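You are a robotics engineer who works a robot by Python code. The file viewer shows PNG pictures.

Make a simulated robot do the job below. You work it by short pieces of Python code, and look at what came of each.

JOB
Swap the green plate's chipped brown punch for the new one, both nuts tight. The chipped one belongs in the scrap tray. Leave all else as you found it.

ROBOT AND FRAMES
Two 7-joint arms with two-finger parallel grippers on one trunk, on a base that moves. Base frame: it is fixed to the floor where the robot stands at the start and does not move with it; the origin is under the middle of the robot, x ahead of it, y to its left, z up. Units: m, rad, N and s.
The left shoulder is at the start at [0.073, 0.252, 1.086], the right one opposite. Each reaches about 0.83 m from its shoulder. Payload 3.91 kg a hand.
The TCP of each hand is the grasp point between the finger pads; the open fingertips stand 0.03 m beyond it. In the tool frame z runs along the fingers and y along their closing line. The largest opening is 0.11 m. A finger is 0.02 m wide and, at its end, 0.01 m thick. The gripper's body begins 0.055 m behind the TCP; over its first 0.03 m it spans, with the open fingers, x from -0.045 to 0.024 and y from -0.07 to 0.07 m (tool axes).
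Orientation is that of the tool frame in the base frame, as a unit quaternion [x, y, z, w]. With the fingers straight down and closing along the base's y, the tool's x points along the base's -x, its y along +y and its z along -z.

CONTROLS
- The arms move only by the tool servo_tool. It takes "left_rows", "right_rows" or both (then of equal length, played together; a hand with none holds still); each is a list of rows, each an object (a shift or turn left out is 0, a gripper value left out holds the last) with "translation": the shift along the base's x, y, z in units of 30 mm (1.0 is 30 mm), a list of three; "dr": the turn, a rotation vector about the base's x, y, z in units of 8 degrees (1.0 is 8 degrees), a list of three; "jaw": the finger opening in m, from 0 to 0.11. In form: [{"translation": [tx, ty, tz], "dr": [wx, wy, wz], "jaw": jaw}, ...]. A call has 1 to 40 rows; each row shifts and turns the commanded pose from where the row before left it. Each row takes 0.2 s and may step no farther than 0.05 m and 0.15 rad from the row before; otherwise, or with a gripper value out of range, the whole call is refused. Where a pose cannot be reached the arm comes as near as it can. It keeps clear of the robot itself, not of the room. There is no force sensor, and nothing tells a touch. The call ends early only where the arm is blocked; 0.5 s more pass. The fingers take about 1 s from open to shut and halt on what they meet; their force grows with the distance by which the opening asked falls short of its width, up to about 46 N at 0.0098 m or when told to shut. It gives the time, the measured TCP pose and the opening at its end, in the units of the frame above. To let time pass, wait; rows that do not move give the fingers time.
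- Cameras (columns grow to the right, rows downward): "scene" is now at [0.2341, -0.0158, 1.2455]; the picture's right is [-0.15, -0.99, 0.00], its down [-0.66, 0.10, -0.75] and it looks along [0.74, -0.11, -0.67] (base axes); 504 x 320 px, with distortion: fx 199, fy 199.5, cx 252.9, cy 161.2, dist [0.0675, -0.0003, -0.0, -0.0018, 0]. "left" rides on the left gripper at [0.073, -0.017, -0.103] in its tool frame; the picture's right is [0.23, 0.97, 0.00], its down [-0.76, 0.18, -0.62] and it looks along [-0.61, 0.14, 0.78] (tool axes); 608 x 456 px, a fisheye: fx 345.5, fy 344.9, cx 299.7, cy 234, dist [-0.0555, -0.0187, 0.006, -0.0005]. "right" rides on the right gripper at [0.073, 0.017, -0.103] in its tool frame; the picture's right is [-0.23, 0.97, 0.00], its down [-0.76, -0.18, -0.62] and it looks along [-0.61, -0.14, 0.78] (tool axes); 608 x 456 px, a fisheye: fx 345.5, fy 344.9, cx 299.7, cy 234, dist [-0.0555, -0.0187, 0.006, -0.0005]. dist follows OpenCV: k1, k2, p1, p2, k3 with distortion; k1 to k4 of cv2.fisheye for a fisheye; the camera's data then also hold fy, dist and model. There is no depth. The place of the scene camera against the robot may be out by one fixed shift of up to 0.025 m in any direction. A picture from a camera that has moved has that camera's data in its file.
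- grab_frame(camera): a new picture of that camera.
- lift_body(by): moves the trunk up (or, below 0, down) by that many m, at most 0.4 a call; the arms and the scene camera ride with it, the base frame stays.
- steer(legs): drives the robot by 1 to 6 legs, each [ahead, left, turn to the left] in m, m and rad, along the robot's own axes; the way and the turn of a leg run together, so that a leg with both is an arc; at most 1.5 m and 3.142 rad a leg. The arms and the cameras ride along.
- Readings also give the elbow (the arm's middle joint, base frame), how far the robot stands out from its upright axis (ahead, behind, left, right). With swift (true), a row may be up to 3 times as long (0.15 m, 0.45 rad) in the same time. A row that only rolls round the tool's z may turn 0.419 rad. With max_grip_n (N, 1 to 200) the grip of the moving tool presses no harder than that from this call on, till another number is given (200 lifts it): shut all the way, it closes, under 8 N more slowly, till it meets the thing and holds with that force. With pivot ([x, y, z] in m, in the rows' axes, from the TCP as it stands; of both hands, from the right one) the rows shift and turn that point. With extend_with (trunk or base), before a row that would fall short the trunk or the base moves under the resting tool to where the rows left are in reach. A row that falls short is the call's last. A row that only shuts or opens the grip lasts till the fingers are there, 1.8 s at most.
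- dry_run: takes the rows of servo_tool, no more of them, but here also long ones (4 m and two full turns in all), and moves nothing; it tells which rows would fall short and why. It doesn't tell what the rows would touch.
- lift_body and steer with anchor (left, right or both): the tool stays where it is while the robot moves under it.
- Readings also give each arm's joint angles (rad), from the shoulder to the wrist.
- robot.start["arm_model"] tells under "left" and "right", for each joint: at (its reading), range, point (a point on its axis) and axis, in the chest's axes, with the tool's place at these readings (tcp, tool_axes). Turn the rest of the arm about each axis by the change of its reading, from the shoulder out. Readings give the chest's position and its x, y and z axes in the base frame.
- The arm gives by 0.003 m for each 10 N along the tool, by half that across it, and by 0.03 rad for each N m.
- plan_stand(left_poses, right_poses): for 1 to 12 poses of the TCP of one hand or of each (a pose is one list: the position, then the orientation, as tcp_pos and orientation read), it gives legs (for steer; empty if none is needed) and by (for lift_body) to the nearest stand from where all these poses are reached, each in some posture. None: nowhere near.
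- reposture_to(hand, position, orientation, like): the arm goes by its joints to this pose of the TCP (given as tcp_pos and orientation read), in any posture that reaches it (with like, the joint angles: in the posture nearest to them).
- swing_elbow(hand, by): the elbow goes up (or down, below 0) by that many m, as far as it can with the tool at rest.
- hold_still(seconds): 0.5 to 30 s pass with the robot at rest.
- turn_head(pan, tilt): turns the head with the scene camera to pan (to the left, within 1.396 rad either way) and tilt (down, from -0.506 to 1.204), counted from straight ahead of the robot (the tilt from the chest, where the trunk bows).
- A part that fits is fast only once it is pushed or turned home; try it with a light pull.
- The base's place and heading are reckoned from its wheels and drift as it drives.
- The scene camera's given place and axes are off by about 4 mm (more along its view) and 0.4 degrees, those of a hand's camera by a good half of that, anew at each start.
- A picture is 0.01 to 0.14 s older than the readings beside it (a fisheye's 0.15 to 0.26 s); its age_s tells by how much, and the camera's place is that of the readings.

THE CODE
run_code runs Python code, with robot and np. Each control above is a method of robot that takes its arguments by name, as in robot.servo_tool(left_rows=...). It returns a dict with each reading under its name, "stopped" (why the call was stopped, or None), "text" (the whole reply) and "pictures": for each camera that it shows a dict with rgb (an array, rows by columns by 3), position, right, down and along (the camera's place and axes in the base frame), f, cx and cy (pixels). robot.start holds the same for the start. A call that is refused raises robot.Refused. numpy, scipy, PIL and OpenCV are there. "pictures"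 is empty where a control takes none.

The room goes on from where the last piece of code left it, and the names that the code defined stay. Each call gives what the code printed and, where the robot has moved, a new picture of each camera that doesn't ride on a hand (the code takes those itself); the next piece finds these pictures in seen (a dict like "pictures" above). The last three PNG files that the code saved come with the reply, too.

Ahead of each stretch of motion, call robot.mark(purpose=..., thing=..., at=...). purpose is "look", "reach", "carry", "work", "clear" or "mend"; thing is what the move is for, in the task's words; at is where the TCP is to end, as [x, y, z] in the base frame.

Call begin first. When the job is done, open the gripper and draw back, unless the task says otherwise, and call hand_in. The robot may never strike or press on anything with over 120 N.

Request:
begin()

```text
The code runs in /workdir/runs/start0.
time: 0.0
left_tcp_pos: [0.4434, 0.132, 1.0743]
left_orientation: [0.0, 1.0, 0.0, 0.001]
left_opening: 0.1101
left_joint angles: [2.203, 0.538, -1.127, 1.874, -1.328, 2.011, -1.733]
left_elbow: [0.3705, 0.3992, 1.1272]
right_tcp_pos: [0.397, -0.1692, 1.1397]
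right_orientation: [0.0, 1.0, 0.0, 0.0]
right_opening: 0.1099
right_joint angles: [2.433, 0.665, -1.173, 1.932, -1.077, 2.011, -1.709]
right_elbow: [0.3318, -0.4355, 1.1837]
trunk travel left (down, up): [-0.35, 0.164]
robot x, y, heading: [-0.0013, 0.0008, 0.001]
stands out: [0.49, 0.306, 0.472, 0.509]
chest position: [0.0565, 0.0008, 1.0965]
chest axes: [[0.8595, 0.0, -0.5112], [0.0, 1.0, 0.0], [0.5112, 0.0, 0.8595]]
head pan, tilt: [-0.154, 0.728]
at 0 s; pictures: scene
```

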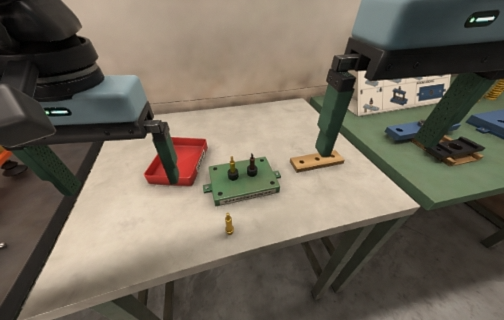

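```python
from PIL import Image
import cv2, json
print(robot.start.keys())
for k,v in robot.start.items():
    if k not in('pictures',): print(k, v)
P={}
for c in ['scene','left','right']:
    r=robot.grab_frame(camera=c)
    p=r['pictures'][c]; P[c]=p
    print(c,{k:v for k,v in p.items() if k!='rgb'})
    im=Image.fromarray(p['rgb'])
    s=3 if c=='scene' else 2
    im.resize((im.width*s,im.height*s),Image.LANCZOS).save(f'{c}.png')
```

```text
dict_keys(['stopped', 'text', 'time', 'left_tcp_pos', 'left_orientation', 'left_opening', 'left_joint angles', 'left_elbow', 'right_tcp_pos', 'right_orientation', 'right_opening', 'right_joint angles', 'right_elbow', 'trunk travel left (down, up)', 'robot x, y, heading', 'stands out', 'chest position', 'chest axes', 'head pan, tilt', 'pictures', 'arm_model'])
stopped None
text time: 0.0
left_tcp_pos: [0.4434, 0.132, 1.0743]
left_orientation: [0.0, 1.0, 0.0, 0.001]
left_opening: 0.1101
left_joint angles: [2.203, 0.538, -1.127, 1.874, -1.328, 2.011, -1.733]
left_elbow: [0.3705, 0.3992, 1.1272]
right_tcp_pos: [0.397, -0.1692, 1.1397]
right_orientation: [0.0, 1.0, 0.0, 0.0]
right_opening: 0.1099
right_joint angles: [2.433, 0.665, -1.173, 1.932, -1.077, 2.011, -1.709]
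right_elbow: [0.3318, -0.4355, 1.1837]
trunk travel left (down, up): [-0.35, 0.164]
robot x, y, heading: [-0.0013, 0.0008, 0.001]
stands out: [0.49, 0.306, 0.472, 0.509]
chest position: [0.0565, 0.0008, 1.0965]
chest axes: [[0.8595, 0.0, -0.5112], [0.0, 1.0, 0.0], [0.5112, 0.0, 0.8595]]
head pan, tilt: [-0.154, 0.728]
time 0.0
left_tcp_pos [0.4434, 0.132, 1.0743]
left_orientation [0.0, 1.0, 0.0, 0.001]
left_opening 0.1101
left_joint angles [2.203, 0.538, -1.127, 1.874, -1.328, 2.011, -1.733]
left_elbow [0.3705, 0.3992, 1.1272]
right_tcp_pos [0.397, -0.1692, 1.1397]
right_orientation [0.0, 1.0, 0.0, 0.0]
right_opening 0.1099
right_joint angles [2.433, 0.665, -1.173, 1.932, -1.077, 2.011, -1.709]
right_elbow [0.3318, -0.4355, 1.1837]
trunk travel left (down, up) [-0.35, 0.164]
robot x, y, heading [-0.0013, 0.0008, 0.001]
stands out [0.49, 0.306, 0.472, 0.509]
chest position [0.0565, 0.0008, 1.0965]
chest axes [[0.8595, 0.0, -0.5112], [0.0, 1.0, 0.0], [0.5112, 0.0, 0.8595]]
head pan, tilt [-0.154, 0.728]
arm_model {'left': {'at': [2.20173, 0.53756, -1.12713, 1.87379, -1.32767, 2.00992, -1.73241], 'range': [[-1.15192, 2.96706], [-0.40143, 2.56563], [-2.56563, 2.56563], [0.03491, 2.51327], [-2.86234, 2.86234], [-2.00713, 2.00713], [-3.00197, 3.00197]], 'point': [[0.02, 0.182, 0.0], [0.02, 0.252, 0.0], [0.0892, 0.3031, 0.0506], [0.2544, 0.3991, 0.1872], [0.2663, 0.3191, 0.2505], [0.247, 0.1325, 0.3424], [0.2751, 0.1325, 0.2952]], 'axis': [[0.0, -1.0, 0.0], [-0.5899, 0.0, 0.8075], [-0.6936, -0.5121, -0.5067], [0.7103, -0.3688, -0.5996], [0.0923, 0.8932, -0.44], [0.8483, 0.1609, 0.5045], [-0.5112, 0.0002, 0.8595]], 'slides': [False, False, False, False, False, False, False], 'tcp': [0.3441, 0.1324, 0.1792], 'tool_axes': [[-0.8595, 0.0, -0.5112], [0.0001, 1.0, -0.0002], [0.5112,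 -0.0002, -0.8595]]}, 'right': {'at': [2.43299, 0.66549, -1.17234, 1.93208, -1.076, 2.00992, -1.70903], 'range': [[-1.15192, 2.96706], [-0.40143, 2.56563], [-2.56563, 2.56563], [0.03491, 2.51327], [-2.86234, 2.86234], [-2.00713, 2.00713], [-3.00197, 3.00197]], 'point': [[0.02, -0.182, 0.0], [0.02, -0.252, 0.0], [0.0711, -0.3136, 0.0596], [0.1926, -0.4357, 0.2193], [0.197, -0.3572, 0.2855], [0.174, -0.17, 0.3752], [0.2021, -0.17, 0.3279]], 'axis': [[0.0, -1.0, 0.0], [0.7593, 0.0, -0.6508], [0.5119, -0.6174, 0.5973], [-0.8557, -0.3052, 0.4179], [-0.1102, 0.8965, 0.4292], [-0.8513, 0.1378, -0.5063], [0.5112, 0.0, -0.8595]], 'slides': [False, False, False, False, False, False, False], 'tcp': [0.2711, -0.17, 0.2119], 'tool_axes': [[-0.8595, 0.0, -0.5112], [0.0, 1.0, 0.0], [0.5112, 0.0, -0.8595]]}}
scene {'position': array([ 0.2341, -0.0158,  1.2455]), 'right': array([-0.1526, -0.9883,  0.    ]), 'down': array([-0.6579,  0.1016, -0.7462]), 'along': array([ 0.7375, -0.1139, -0.6657]), 'f': 199.0, 'cx': 252.9, 'cy': 161.2, 'fy': 199.5, 'dist': array([ 0.0675, -0.0003, -0.    , -0.0018,  0.    ]), 'model': 'radial', 'age_s': 0.087}
left {'position': array([0.3711, 0.1146, 1.1779]), 'right': array([-2.282e-01,  9.736e-01,  5.000e-04]), 'down': array([0.7616, 0.1783, 0.6231]), 'along': array([ 0.6066,  0.1426, -0.7821]), 'f': 345.5, 'cx': 299.7, 'cy': 234.0, 'fy': 344.9, 'dist': array([-0.0555, -0.0187,  0.006 , -0.0005]), 'model': 'fisheye', 'age_s': 0.243}
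right {'position': array([ 0.324 , -0.1538,  1.2429]), 'right': array([ 2.258e-01,  9.742e-01, -2.000e-04]), 'down': array([ 0.7609, -0.1763,  0.6245]), 'along': array([ 0.6083, -0.141 , -0.7811]), 'f': 345.5, 'cx': 299.7, 'cy': 234.0, 'fy': 344.9, 'dist': array([-0.0555, -0.0187,  0.006 , -0.0005]), 'model': 'fisheye', 'age_s': 0.183}
at 0 s; pictures: scene.png, left.png, right.png
```

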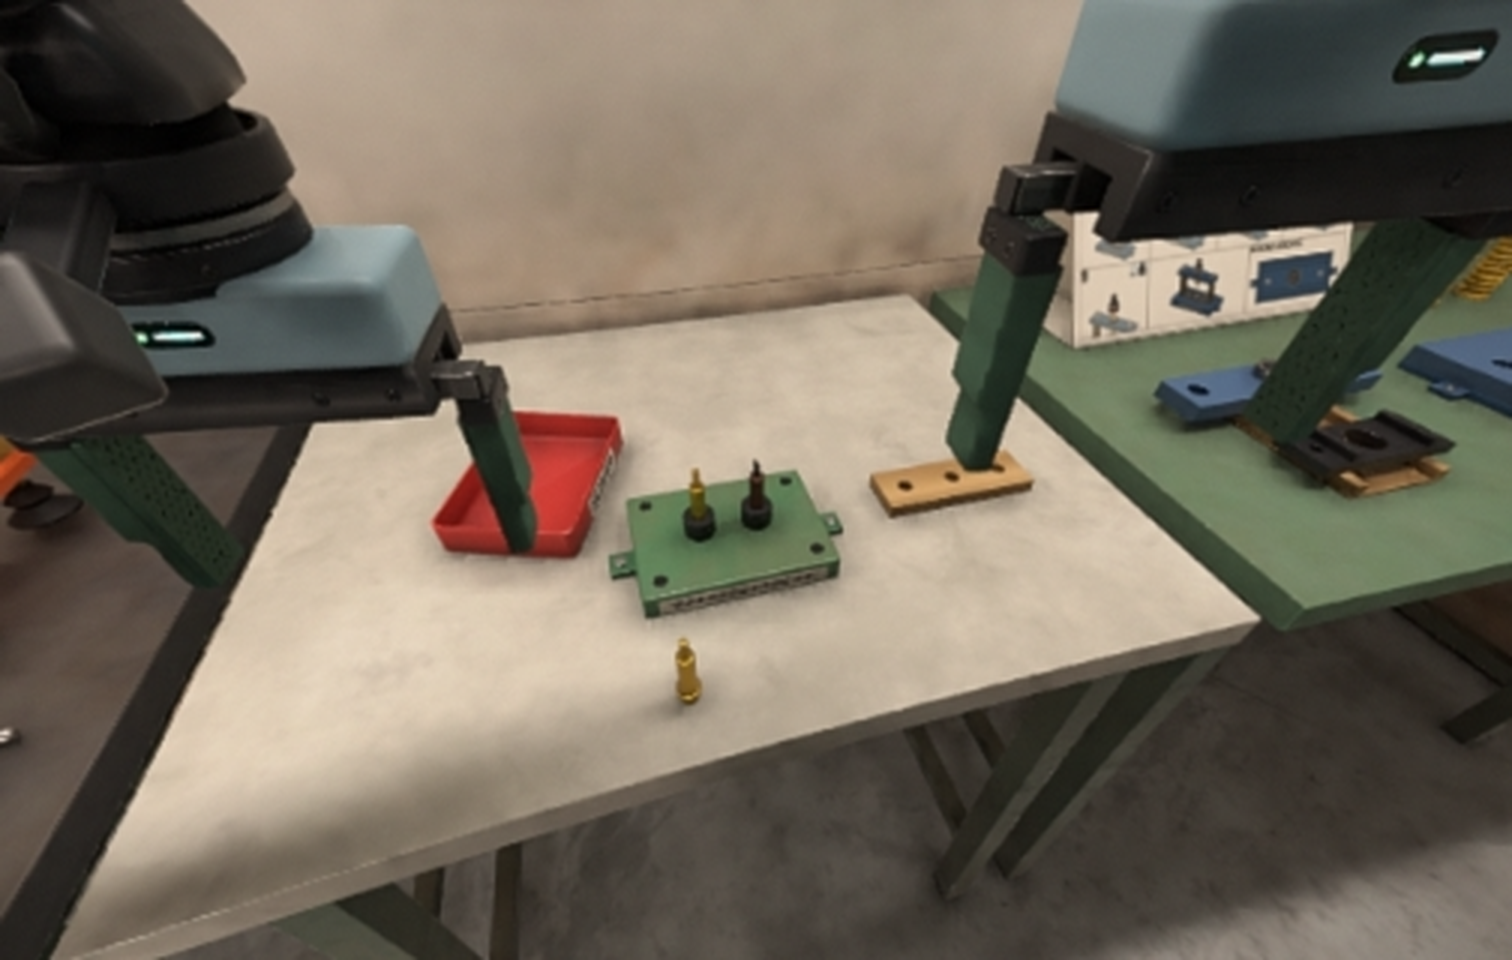

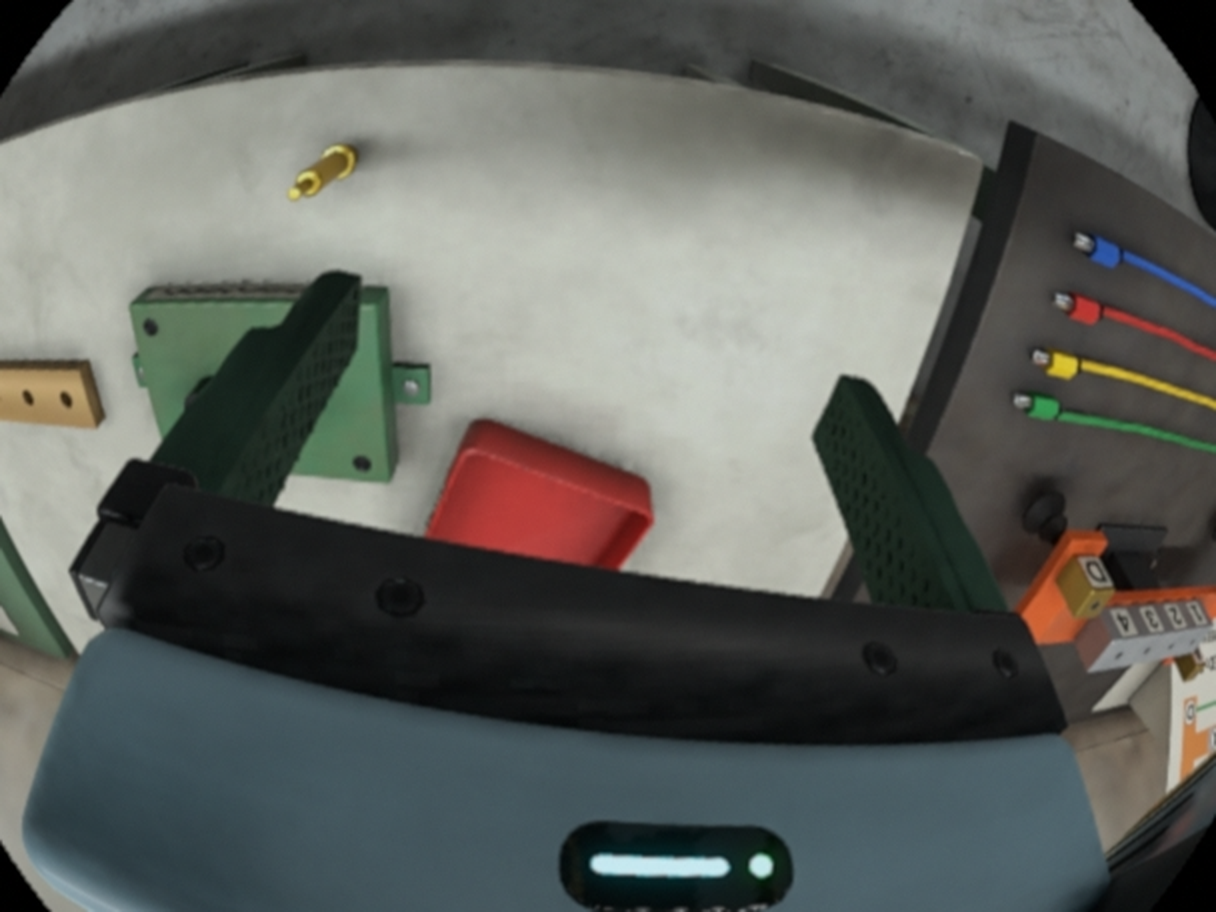

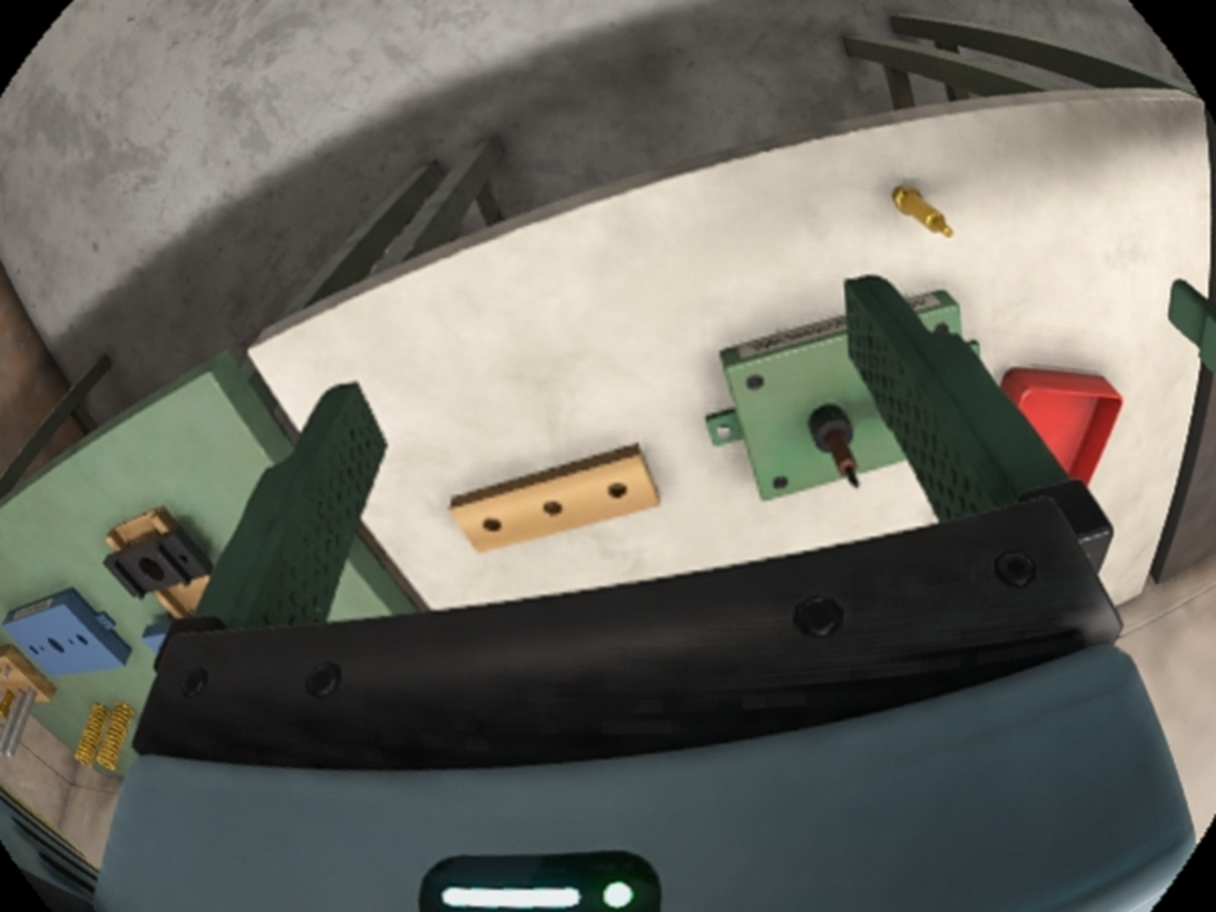

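```python
from scipy.spatial.transform import Rotation as Rot
from scipy.optimize import least_squares
def Kmat(p): return np.array([[p['f'],0,p['cx']],[0,p.get('fy',p['f']),p['cy']],[0,0,1.]])
def Rc(p):
    M=np.array([p['right'],p['down'],p['along']],float)
    U,S,Vt=np.linalg.svd(M); return U@Vt
def ray(p,u,v):
    pt=np.array([[[u,v]]],float)
    if p['model']=='fisheye': n=cv2.fisheye.undistortPoints(pt,Kmat(p),np.array(p['dist'],float))[0,0]
    else: n=cv2.undistortPointsIter(pt,Kmat(p),np.array(p['dist'],float),None,None,(3,100,1e-9))[0,0]
    d=Rc(p).T@np.array([n[0],n[1],1.]); return np.array(p['position'],float),d/np.linalg.norm(d)
def proj(p,X):
    X=np.atleast_2d(np.array(X,float)); Y=(X-p['position'])@Rc(p).T
    if p['model']=='fisheye':
        r=np.hypot(Y[:,0],Y[:,1]); th=np.arctan2(r,Y[:,2]); k=p['dist']
        td=th*(1+k[0]*th**2+k[1]*th**4+k[2]*th**6+k[3]*th**8); s=td/np.maximum(r,1e-12)
        return np.c_[p['f']*Y[:,0]*s+p['cx'],p['fy']*Y[:,1]*s+p['cy']]
    return cv2.projectPoints(Y.reshape(-1,1,3),np.zeros(3),np.zeros(3),Kmat(p),np.array(p['dist'],float))[0].reshape(-1,2)
def onz(p,u,v,z):
    o,d=ray(p,u,v); return o+d*(z-o[2])/d[2]
def tri(obs):
    A=np.zeros((3,3));b=np.zeros(3);rs=[]
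    for p,u,v in obs:
        o,d=ray(p,u,v);M=np.eye(3)-np.outer(d,d);A+=M;b+=M@o;rs.append((o,M))
    X=np.linalg.solve(A,b)
    return X,[round(float(np.linalg.norm(M@(X-o)))*1000,1) for o,M in rs]
def crop(p,box,s,name,grid=True,pts=None,gain=1.0,gamma=1.0):
    x0,y0,x1,y1=box
    rgb=p['rgb'] if isinstance(p,dict) else p
    a=rgb[y0:y1,x0:x1].astype(float)
    a=np.clip(255*(a*gain/255)**gamma,0,255).astype(np.uint8)
    im=cv2.resize(a,None,fx=s,fy=s,interpolation=cv2.INTER_CUBIC)
    im=np.ascontiguousarray(im)
    if grid:
        st=10 if s>=6 else 20
        for x in range((x0//st+1)*st,x1,st):
            X=int((x-x0+.5)*s); cv2.line(im,(X,0),(X,10),(255,255,0),1); cv2.putText(im,str(x),(X-12,22),0,0.4,(0,255,255),1)
        for y in range((y0//st+1)*st,y1,st):
            Y=int((y-y0+.5)*s); cv2.line(im,(0,Y),(10,Y),(255,255,0),1); cv2.putText(im,str(y),(12,Y+4),0,0.4,(0,255,255),1)
    if pts is not None:
        for u,v in pts: cv2.circle(im,(int((u-x0+.5)*s),int((v-y0+.5)*s)),1,(255,0,255),-1)
    Image.fromarray(im).save(name)
def avg(c,n=6):
    ps=[robot.grab_frame(camera=c)['pictures'][c] for i in range(n)]
    p=dict(ps[-1]); p['rgb']=np.mean([q['rgb'].astype(float) for q in ps],0).round().astype(np.uint8); return p
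P0={c:avg(c) for c in ['scene','left','right']}
crop(P0['scene'],(180,135,300,245),10,'a.png')
crop(P0['right'],(340,80,500,260),7,'b.png')
crop(P0['left'],(50,60,230,250),6,'c.png')
```

```text
at 0 s; pictures: a.png, b.png, c.png
```

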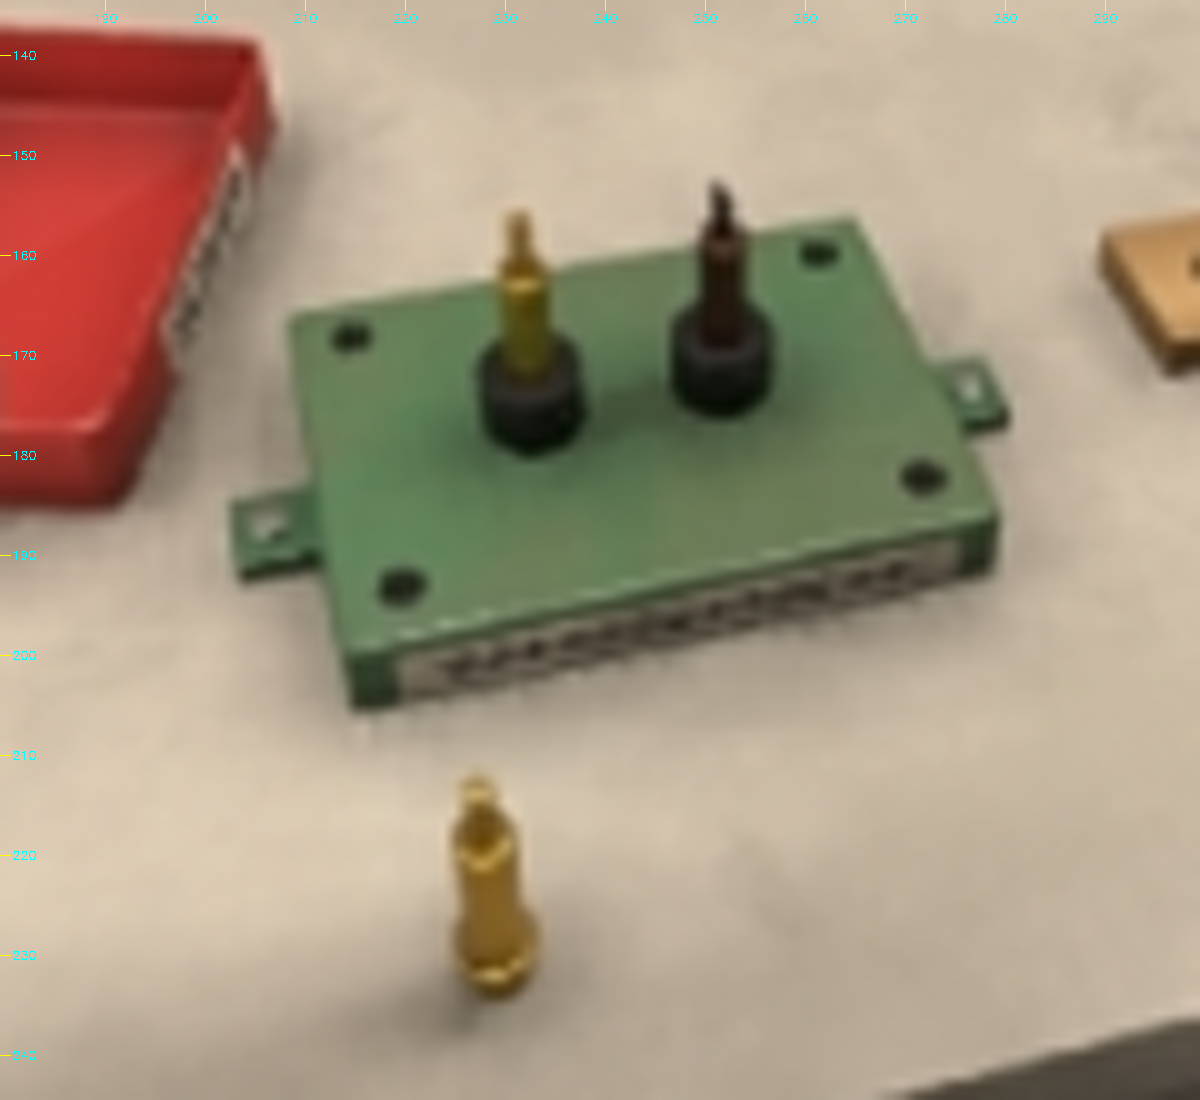

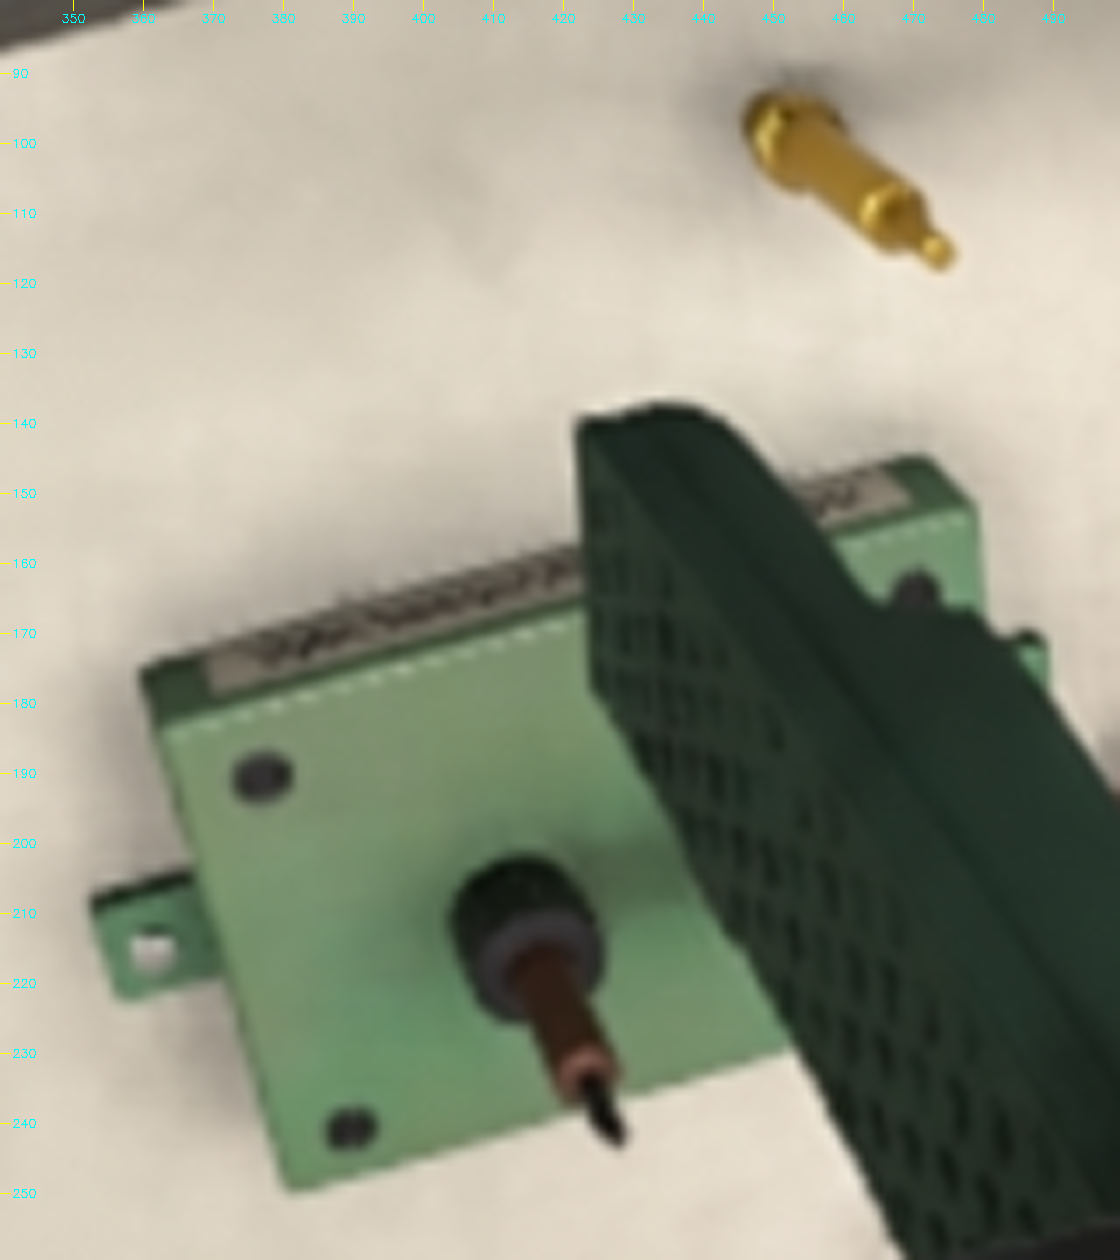

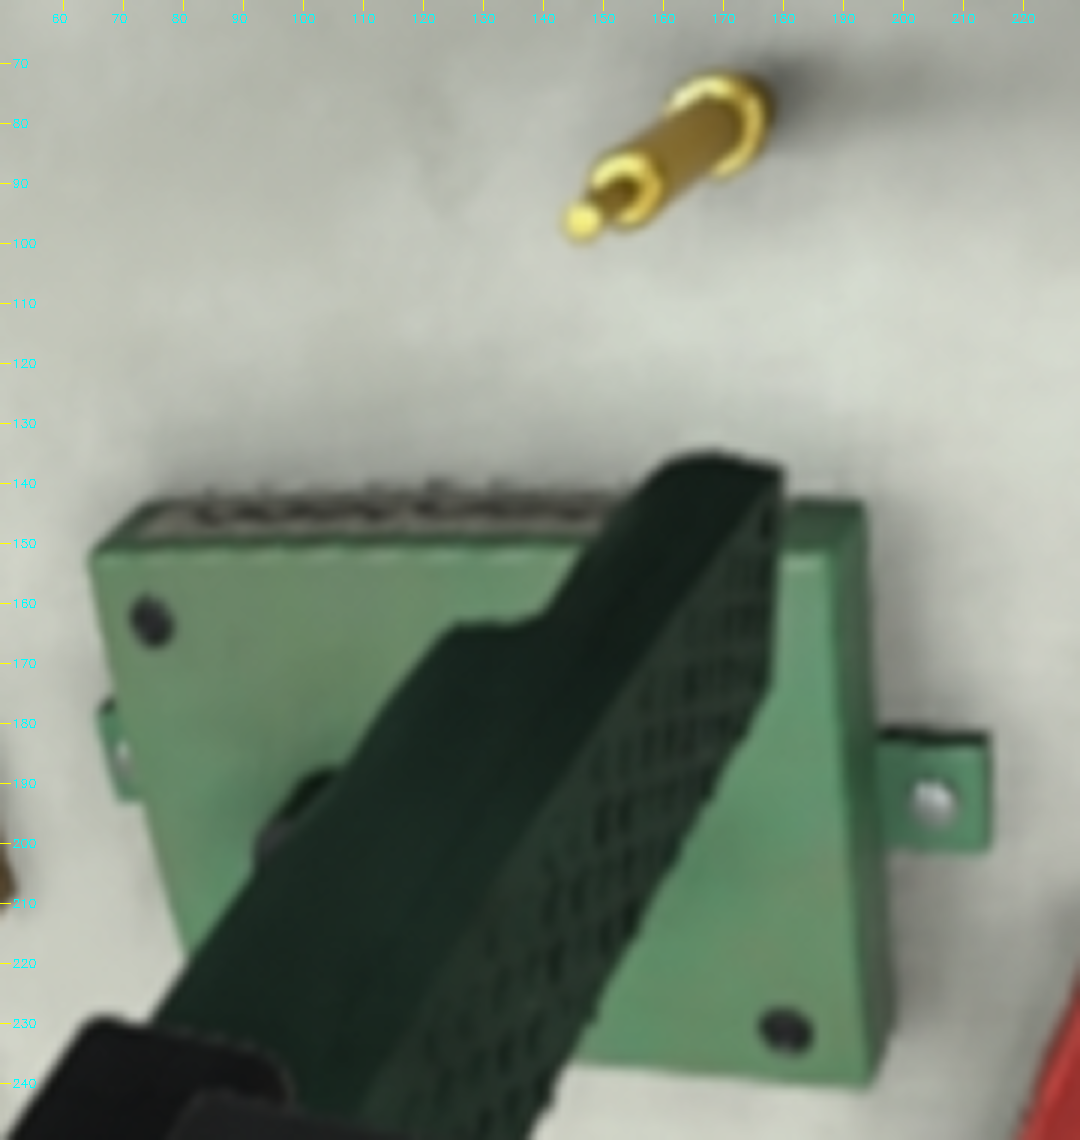

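```python
S,L,R=P0['scene'],P0['left'],P0['right']
F={'newtip':[(S,227.3,213.5),(R,473.4,115.5),(L,146.3,96.3)],
'nr':[(S,271.8,182.3),(R,376.9,190.5),(L,74.8,163.2)],
'fr':[(S,261.2,159.9),(R,389.6,240.6)],
'nl':[(S,219.6,193.1),(R,470.2,164.1)],
'fl':[(S,214.6,168.2),(L,180.3,231.3)],
'btip':[(S,251.2,153),(R,428,242.4)],
'rtab':[(S,276.5,173.3),(R,361.2,215.5)],
'ltab':[(S,206.3,186.7),(L,205,193.2)]}
for k,o in F.items():
    print(k,*tri(o))
    if len(o)==3: print('   RL',*tri(o[1:]))
crop(S,(330,60,504,180),7,'a.png')
crop(S,(130,120,220,200),10,'b.png')
crop(R,(210,200,350,290),8,'c.png')
```

```text
newtip [0.45997556 0.00357131 0.91643306] [4.7, 3.0, 2.1]
   RL [0.46019162 0.00619916 0.91800211] [0.1, 0.1]
nr [ 0.56379063 -0.11112608  0.87260531] [4.0, 2.7, 1.4]
   RL [ 0.56387233 -0.10881518  0.87422994] [0.3, 0.3]
fr [ 0.64107855 -0.10070808  0.88286323] [2.5, 2.5]
nl [0.53770826 0.01574179 0.88650454] [2.1, 2.1]
fl [0.64794848 0.02854519 0.85971483] [0.7, 0.7]
btip [ 0.59175205 -0.06560742  0.9527683 ] [3.2, 3.2]
rtab [ 0.60066956 -0.13486823  0.86653505] [3.5, 3.5]
ltab [0.59826466 0.05303881 0.84224496] [1.1, 1.1]
at 0 s; pictures: a.png, b.png, c.png
```

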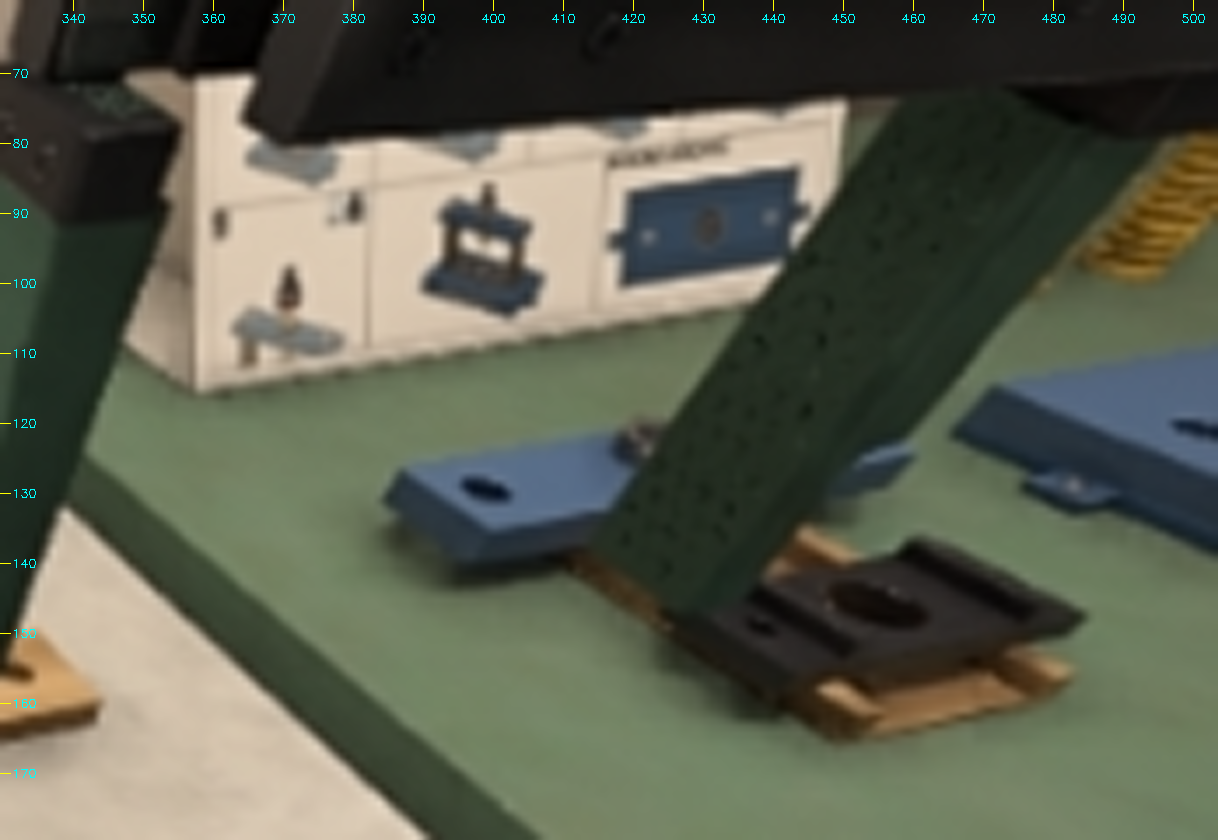

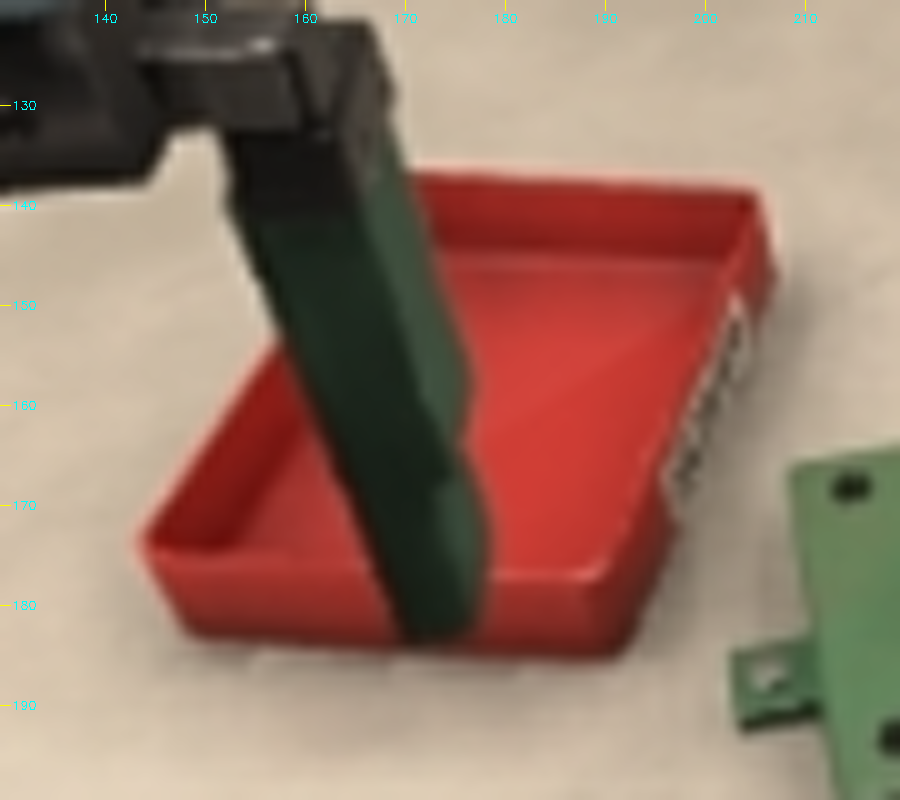

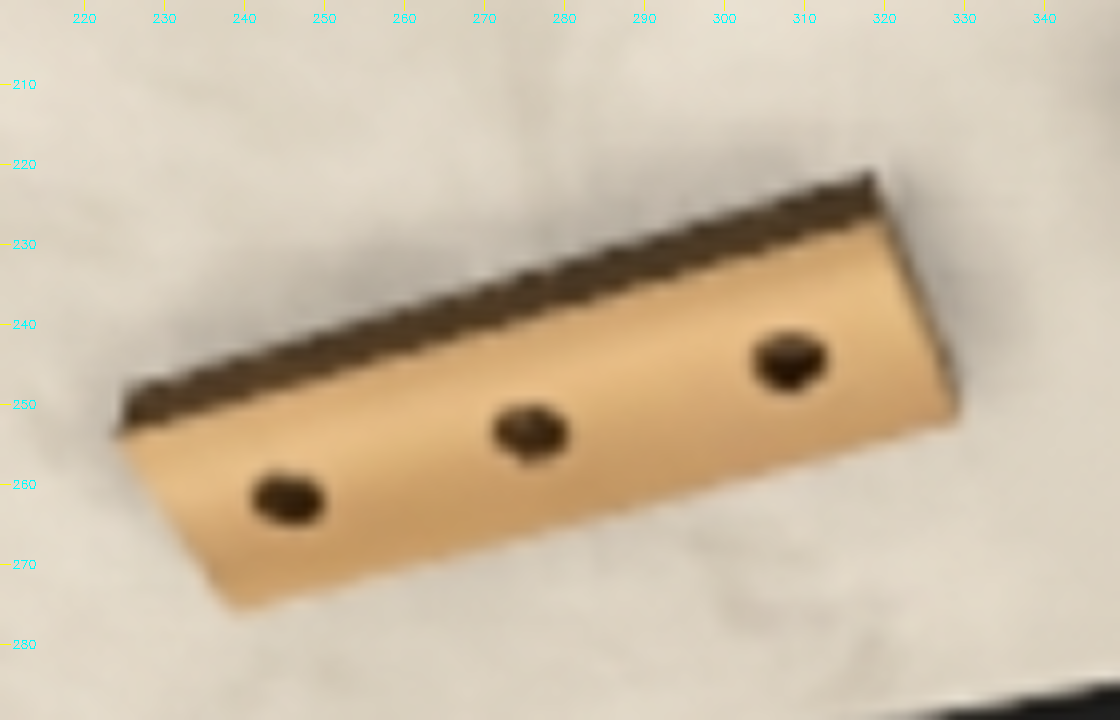

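```python
def adj(p,dp,dr):
    q=dict(p); q['position']=np.array(p['position'])+dp; M=Rot.from_rotvec(dr).as_matrix()
    for k in('right','down','along'): q[k]=M@p[k]
    return q
names=list(F)
X0=np.array([tri(F[k])[0] for k in names])
def res(x):
    S2=adj(S,x[:3],x[3:6]); X=x[6:].reshape(-1,3); r=[]
    for k,Xi in zip(names,X):
        for p,u,v in F[k]:
            r+=list((proj(S2 if p is S else p,Xi)[0]-[u,v])/0.4)
    r+=list(x[:3]/0.015)+list(x[3:6]/0.007)
    zi=[names.index(k) for k in('nr','fr','nl','fl')]
    r+=list((X[zi,2]-X[zi,2].mean())/0.0003)
    r+=[(X[names.index('rtab'),2]-X[names.index('ltab'),2])/0.0003]
    return np.array(r)
o=least_squares(res,np.r_[np.zeros(6),X0.ravel()])
print(o.x[:6].round(4),o.cost)
for k,Xi in zip(names,o.x[6:].reshape(-1,3)): print(k,Xi.round(4))
sdp,sdr=o.x[:3],o.x[3:6]
S2=adj(S,sdp,sdr)
crop(S,(215,145,265,190),22,'a.png',gamma=0.7)
crop(R,(395,195,440,250),20,'b.png',gamma=0.6)
crop(L,(135,62,190,110),20,'c.png')
```

```text
[ 0.0012  0.009   0.0049 -0.009   0.0036  0.0027] 4.477599958474783
newtip [0.4602 0.0061 0.9179]
nr [ 0.5637 -0.1087  0.8746]
fr [ 0.6516 -0.0981  0.8746]
nl [0.5472 0.0228 0.8746]
fl [0.6344 0.033  0.8746]
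btip [ 0.6039 -0.0612  0.9439]
rtab [ 0.6098 -0.133   0.8591]
ltab [0.5858 0.0567 0.8591]
at 0 s; pictures: a.png, b.png, c.png
```

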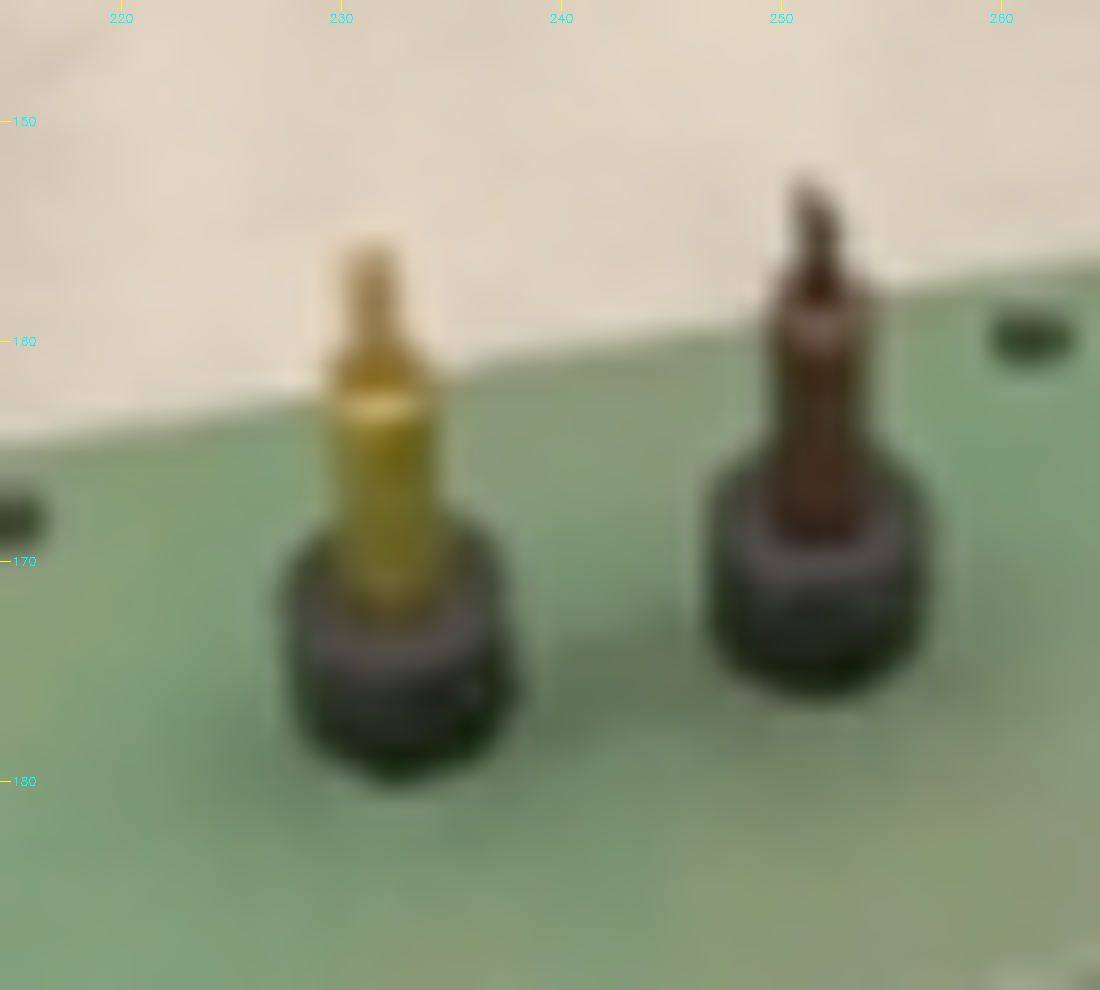

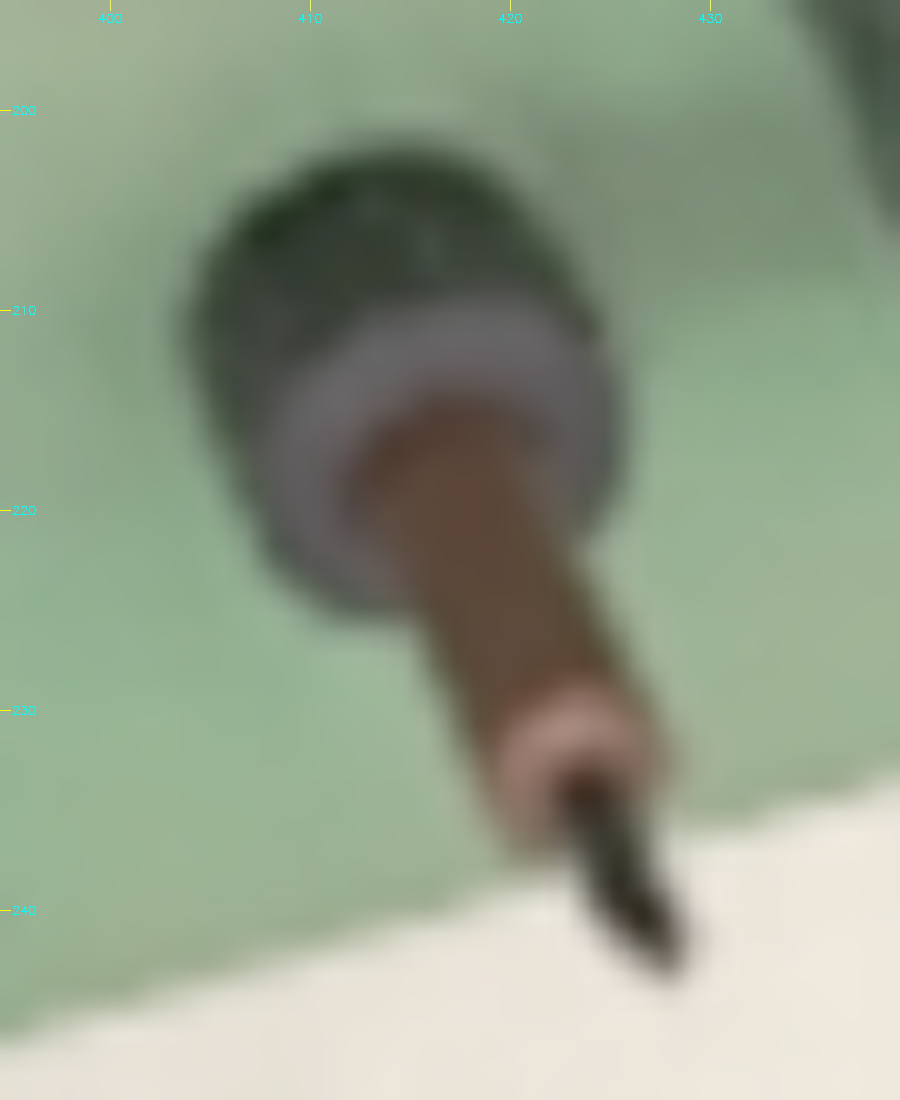

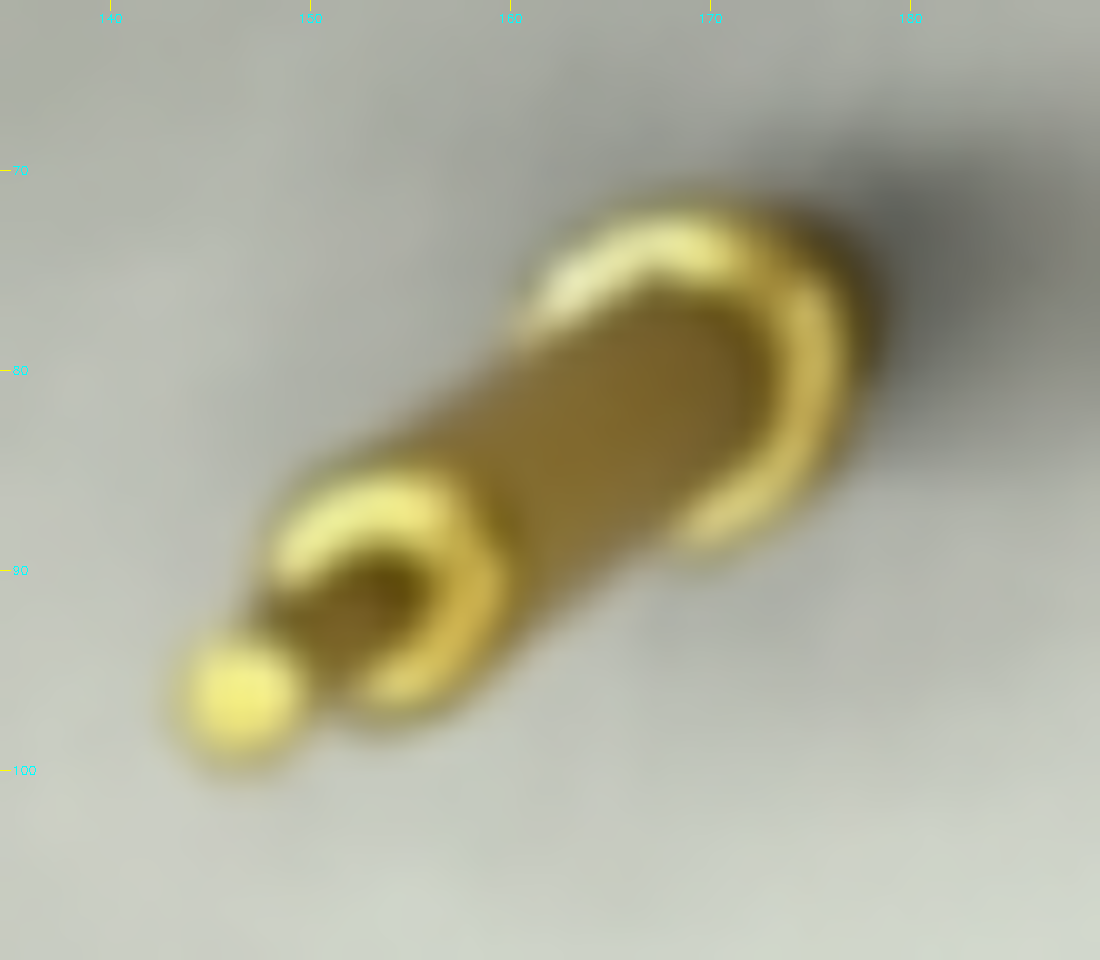

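```python
def zon(p,u,v,xy):
    o,d=ray(p,u,v); t=((np.array(xy)-o[:2])@d[:2])/(d[:2]@d[:2]); X=o+t*d; return X.round(4), round(t,4)
newxy=(0.4602,0.0061)
print('new shoulder',zon(L,153.7,91.3,newxy),'collar top',zon(L,168.5,80.5,newxy),'base',zon(L,170.8,79,newxy))
print('nut top',tri([(S2,251.7,167.7),(R,416.4,217.6)]),'shoulder',tri([(S2,251.7,158.2),(R,423.4,233.3)]))
bxy=(0.6020,-0.0615)
for nm,uv in dict(top=(416.4,217.6),bot=(413.2,210.2),sh=(423.4,233.3)).items(): print(nm,zon(R,*uv,bxy))
for z in(0.8746,0.88): print('nutbase',onz(R,413.2,210.2,z),onz(S2,251.7,172.6,z),onz(S2,232.6,176.4,z))
print('gold nut top',onz(S2,232.2,171.4,0.894),'tip',onz(S2,231.2,156.3,0.944))
# plate corners on table
print(tri([(S2,279,191.2),(R,359.5,175),(L,75,143)]))
print(tri([(S2,214.8,205.3),(R,472,145),(L,193,143)]))
print('tray',[onz(S2,u,v,0.882).round(3) for u,v in[(143.5,174),(190,177),(205,138.5)]],tri([(S2,143.8,174),(L,326,257)]))
print('wood',[onz(R,u,v,0.866).round(3) for u,v in[(224,254),(319.5,227),(329,252),(239,276)]])
crop(L,(60,120,230,280),6,'a.png',gamma=0.55)
crop(L,(380,170,530,320),6,'b.png',gamma=0.55)
crop(S,(300,40,380,170),8,'c.png',gamma=0.7)
```

```text
new shoulder (array([0.4605, 0.0064, 0.9017]), np.float64(0.3098)) collar top (array([0.4602, 0.0061, 0.8628]), np.float64(0.345)) base (array([0.4603, 0.0062, 0.8562]), np.float64(0.351))
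nut top (array([ 0.60249939, -0.06271768,  0.89508061]), [0.0, 0.0]) shoulder (array([ 0.60260482, -0.06248339,  0.92761463]), [0.1, 0.1])
top (array([ 0.6024, -0.0627,  0.8952]), np.float64(0.4547))
bot (array([ 0.6024, -0.0626,  0.8784]), np.float64(0.4676))
sh (array([ 0.6023, -0.0625,  0.9281]), np.float64(0.43))
nutbase [ 0.60527249 -0.06168322  0.8746    ] [ 0.60508893 -0.0632084   0.8746    ] [ 0.59837799 -0.01201488  0.8746    ]
nutbase [ 0.60114849 -0.06303383  0.88      ] [ 0.59977502 -0.06239722  0.88      ] [ 0.5931605  -0.01193927  0.88      ]
gold nut top [ 0.59720521 -0.01203632  0.894     ] tip [ 0.59726115 -0.01266191  0.944     ]
(array([ 0.55262893, -0.12630179,  0.84776632]), [1.8, 0.2, 1.6])
(array([0.53080483, 0.03633051, 0.85192699]), [0.5, 0.4, 0.8])
tray [array([0.632, 0.208, 0.882]), array([0.605, 0.094, 0.882]), array([0.768, 0.061, 0.882])] (array([0.62113202, 0.20288546, 0.89048145]), [1.4, 1.4])
wood [array([ 0.629, -0.341,  0.866]), array([ 0.612, -0.193,  0.866]), array([ 0.66 , -0.188,  0.866]), array([ 0.679, -0.334,  0.866])]
at 0 s; pictures: a.png, b.png, c.png
```

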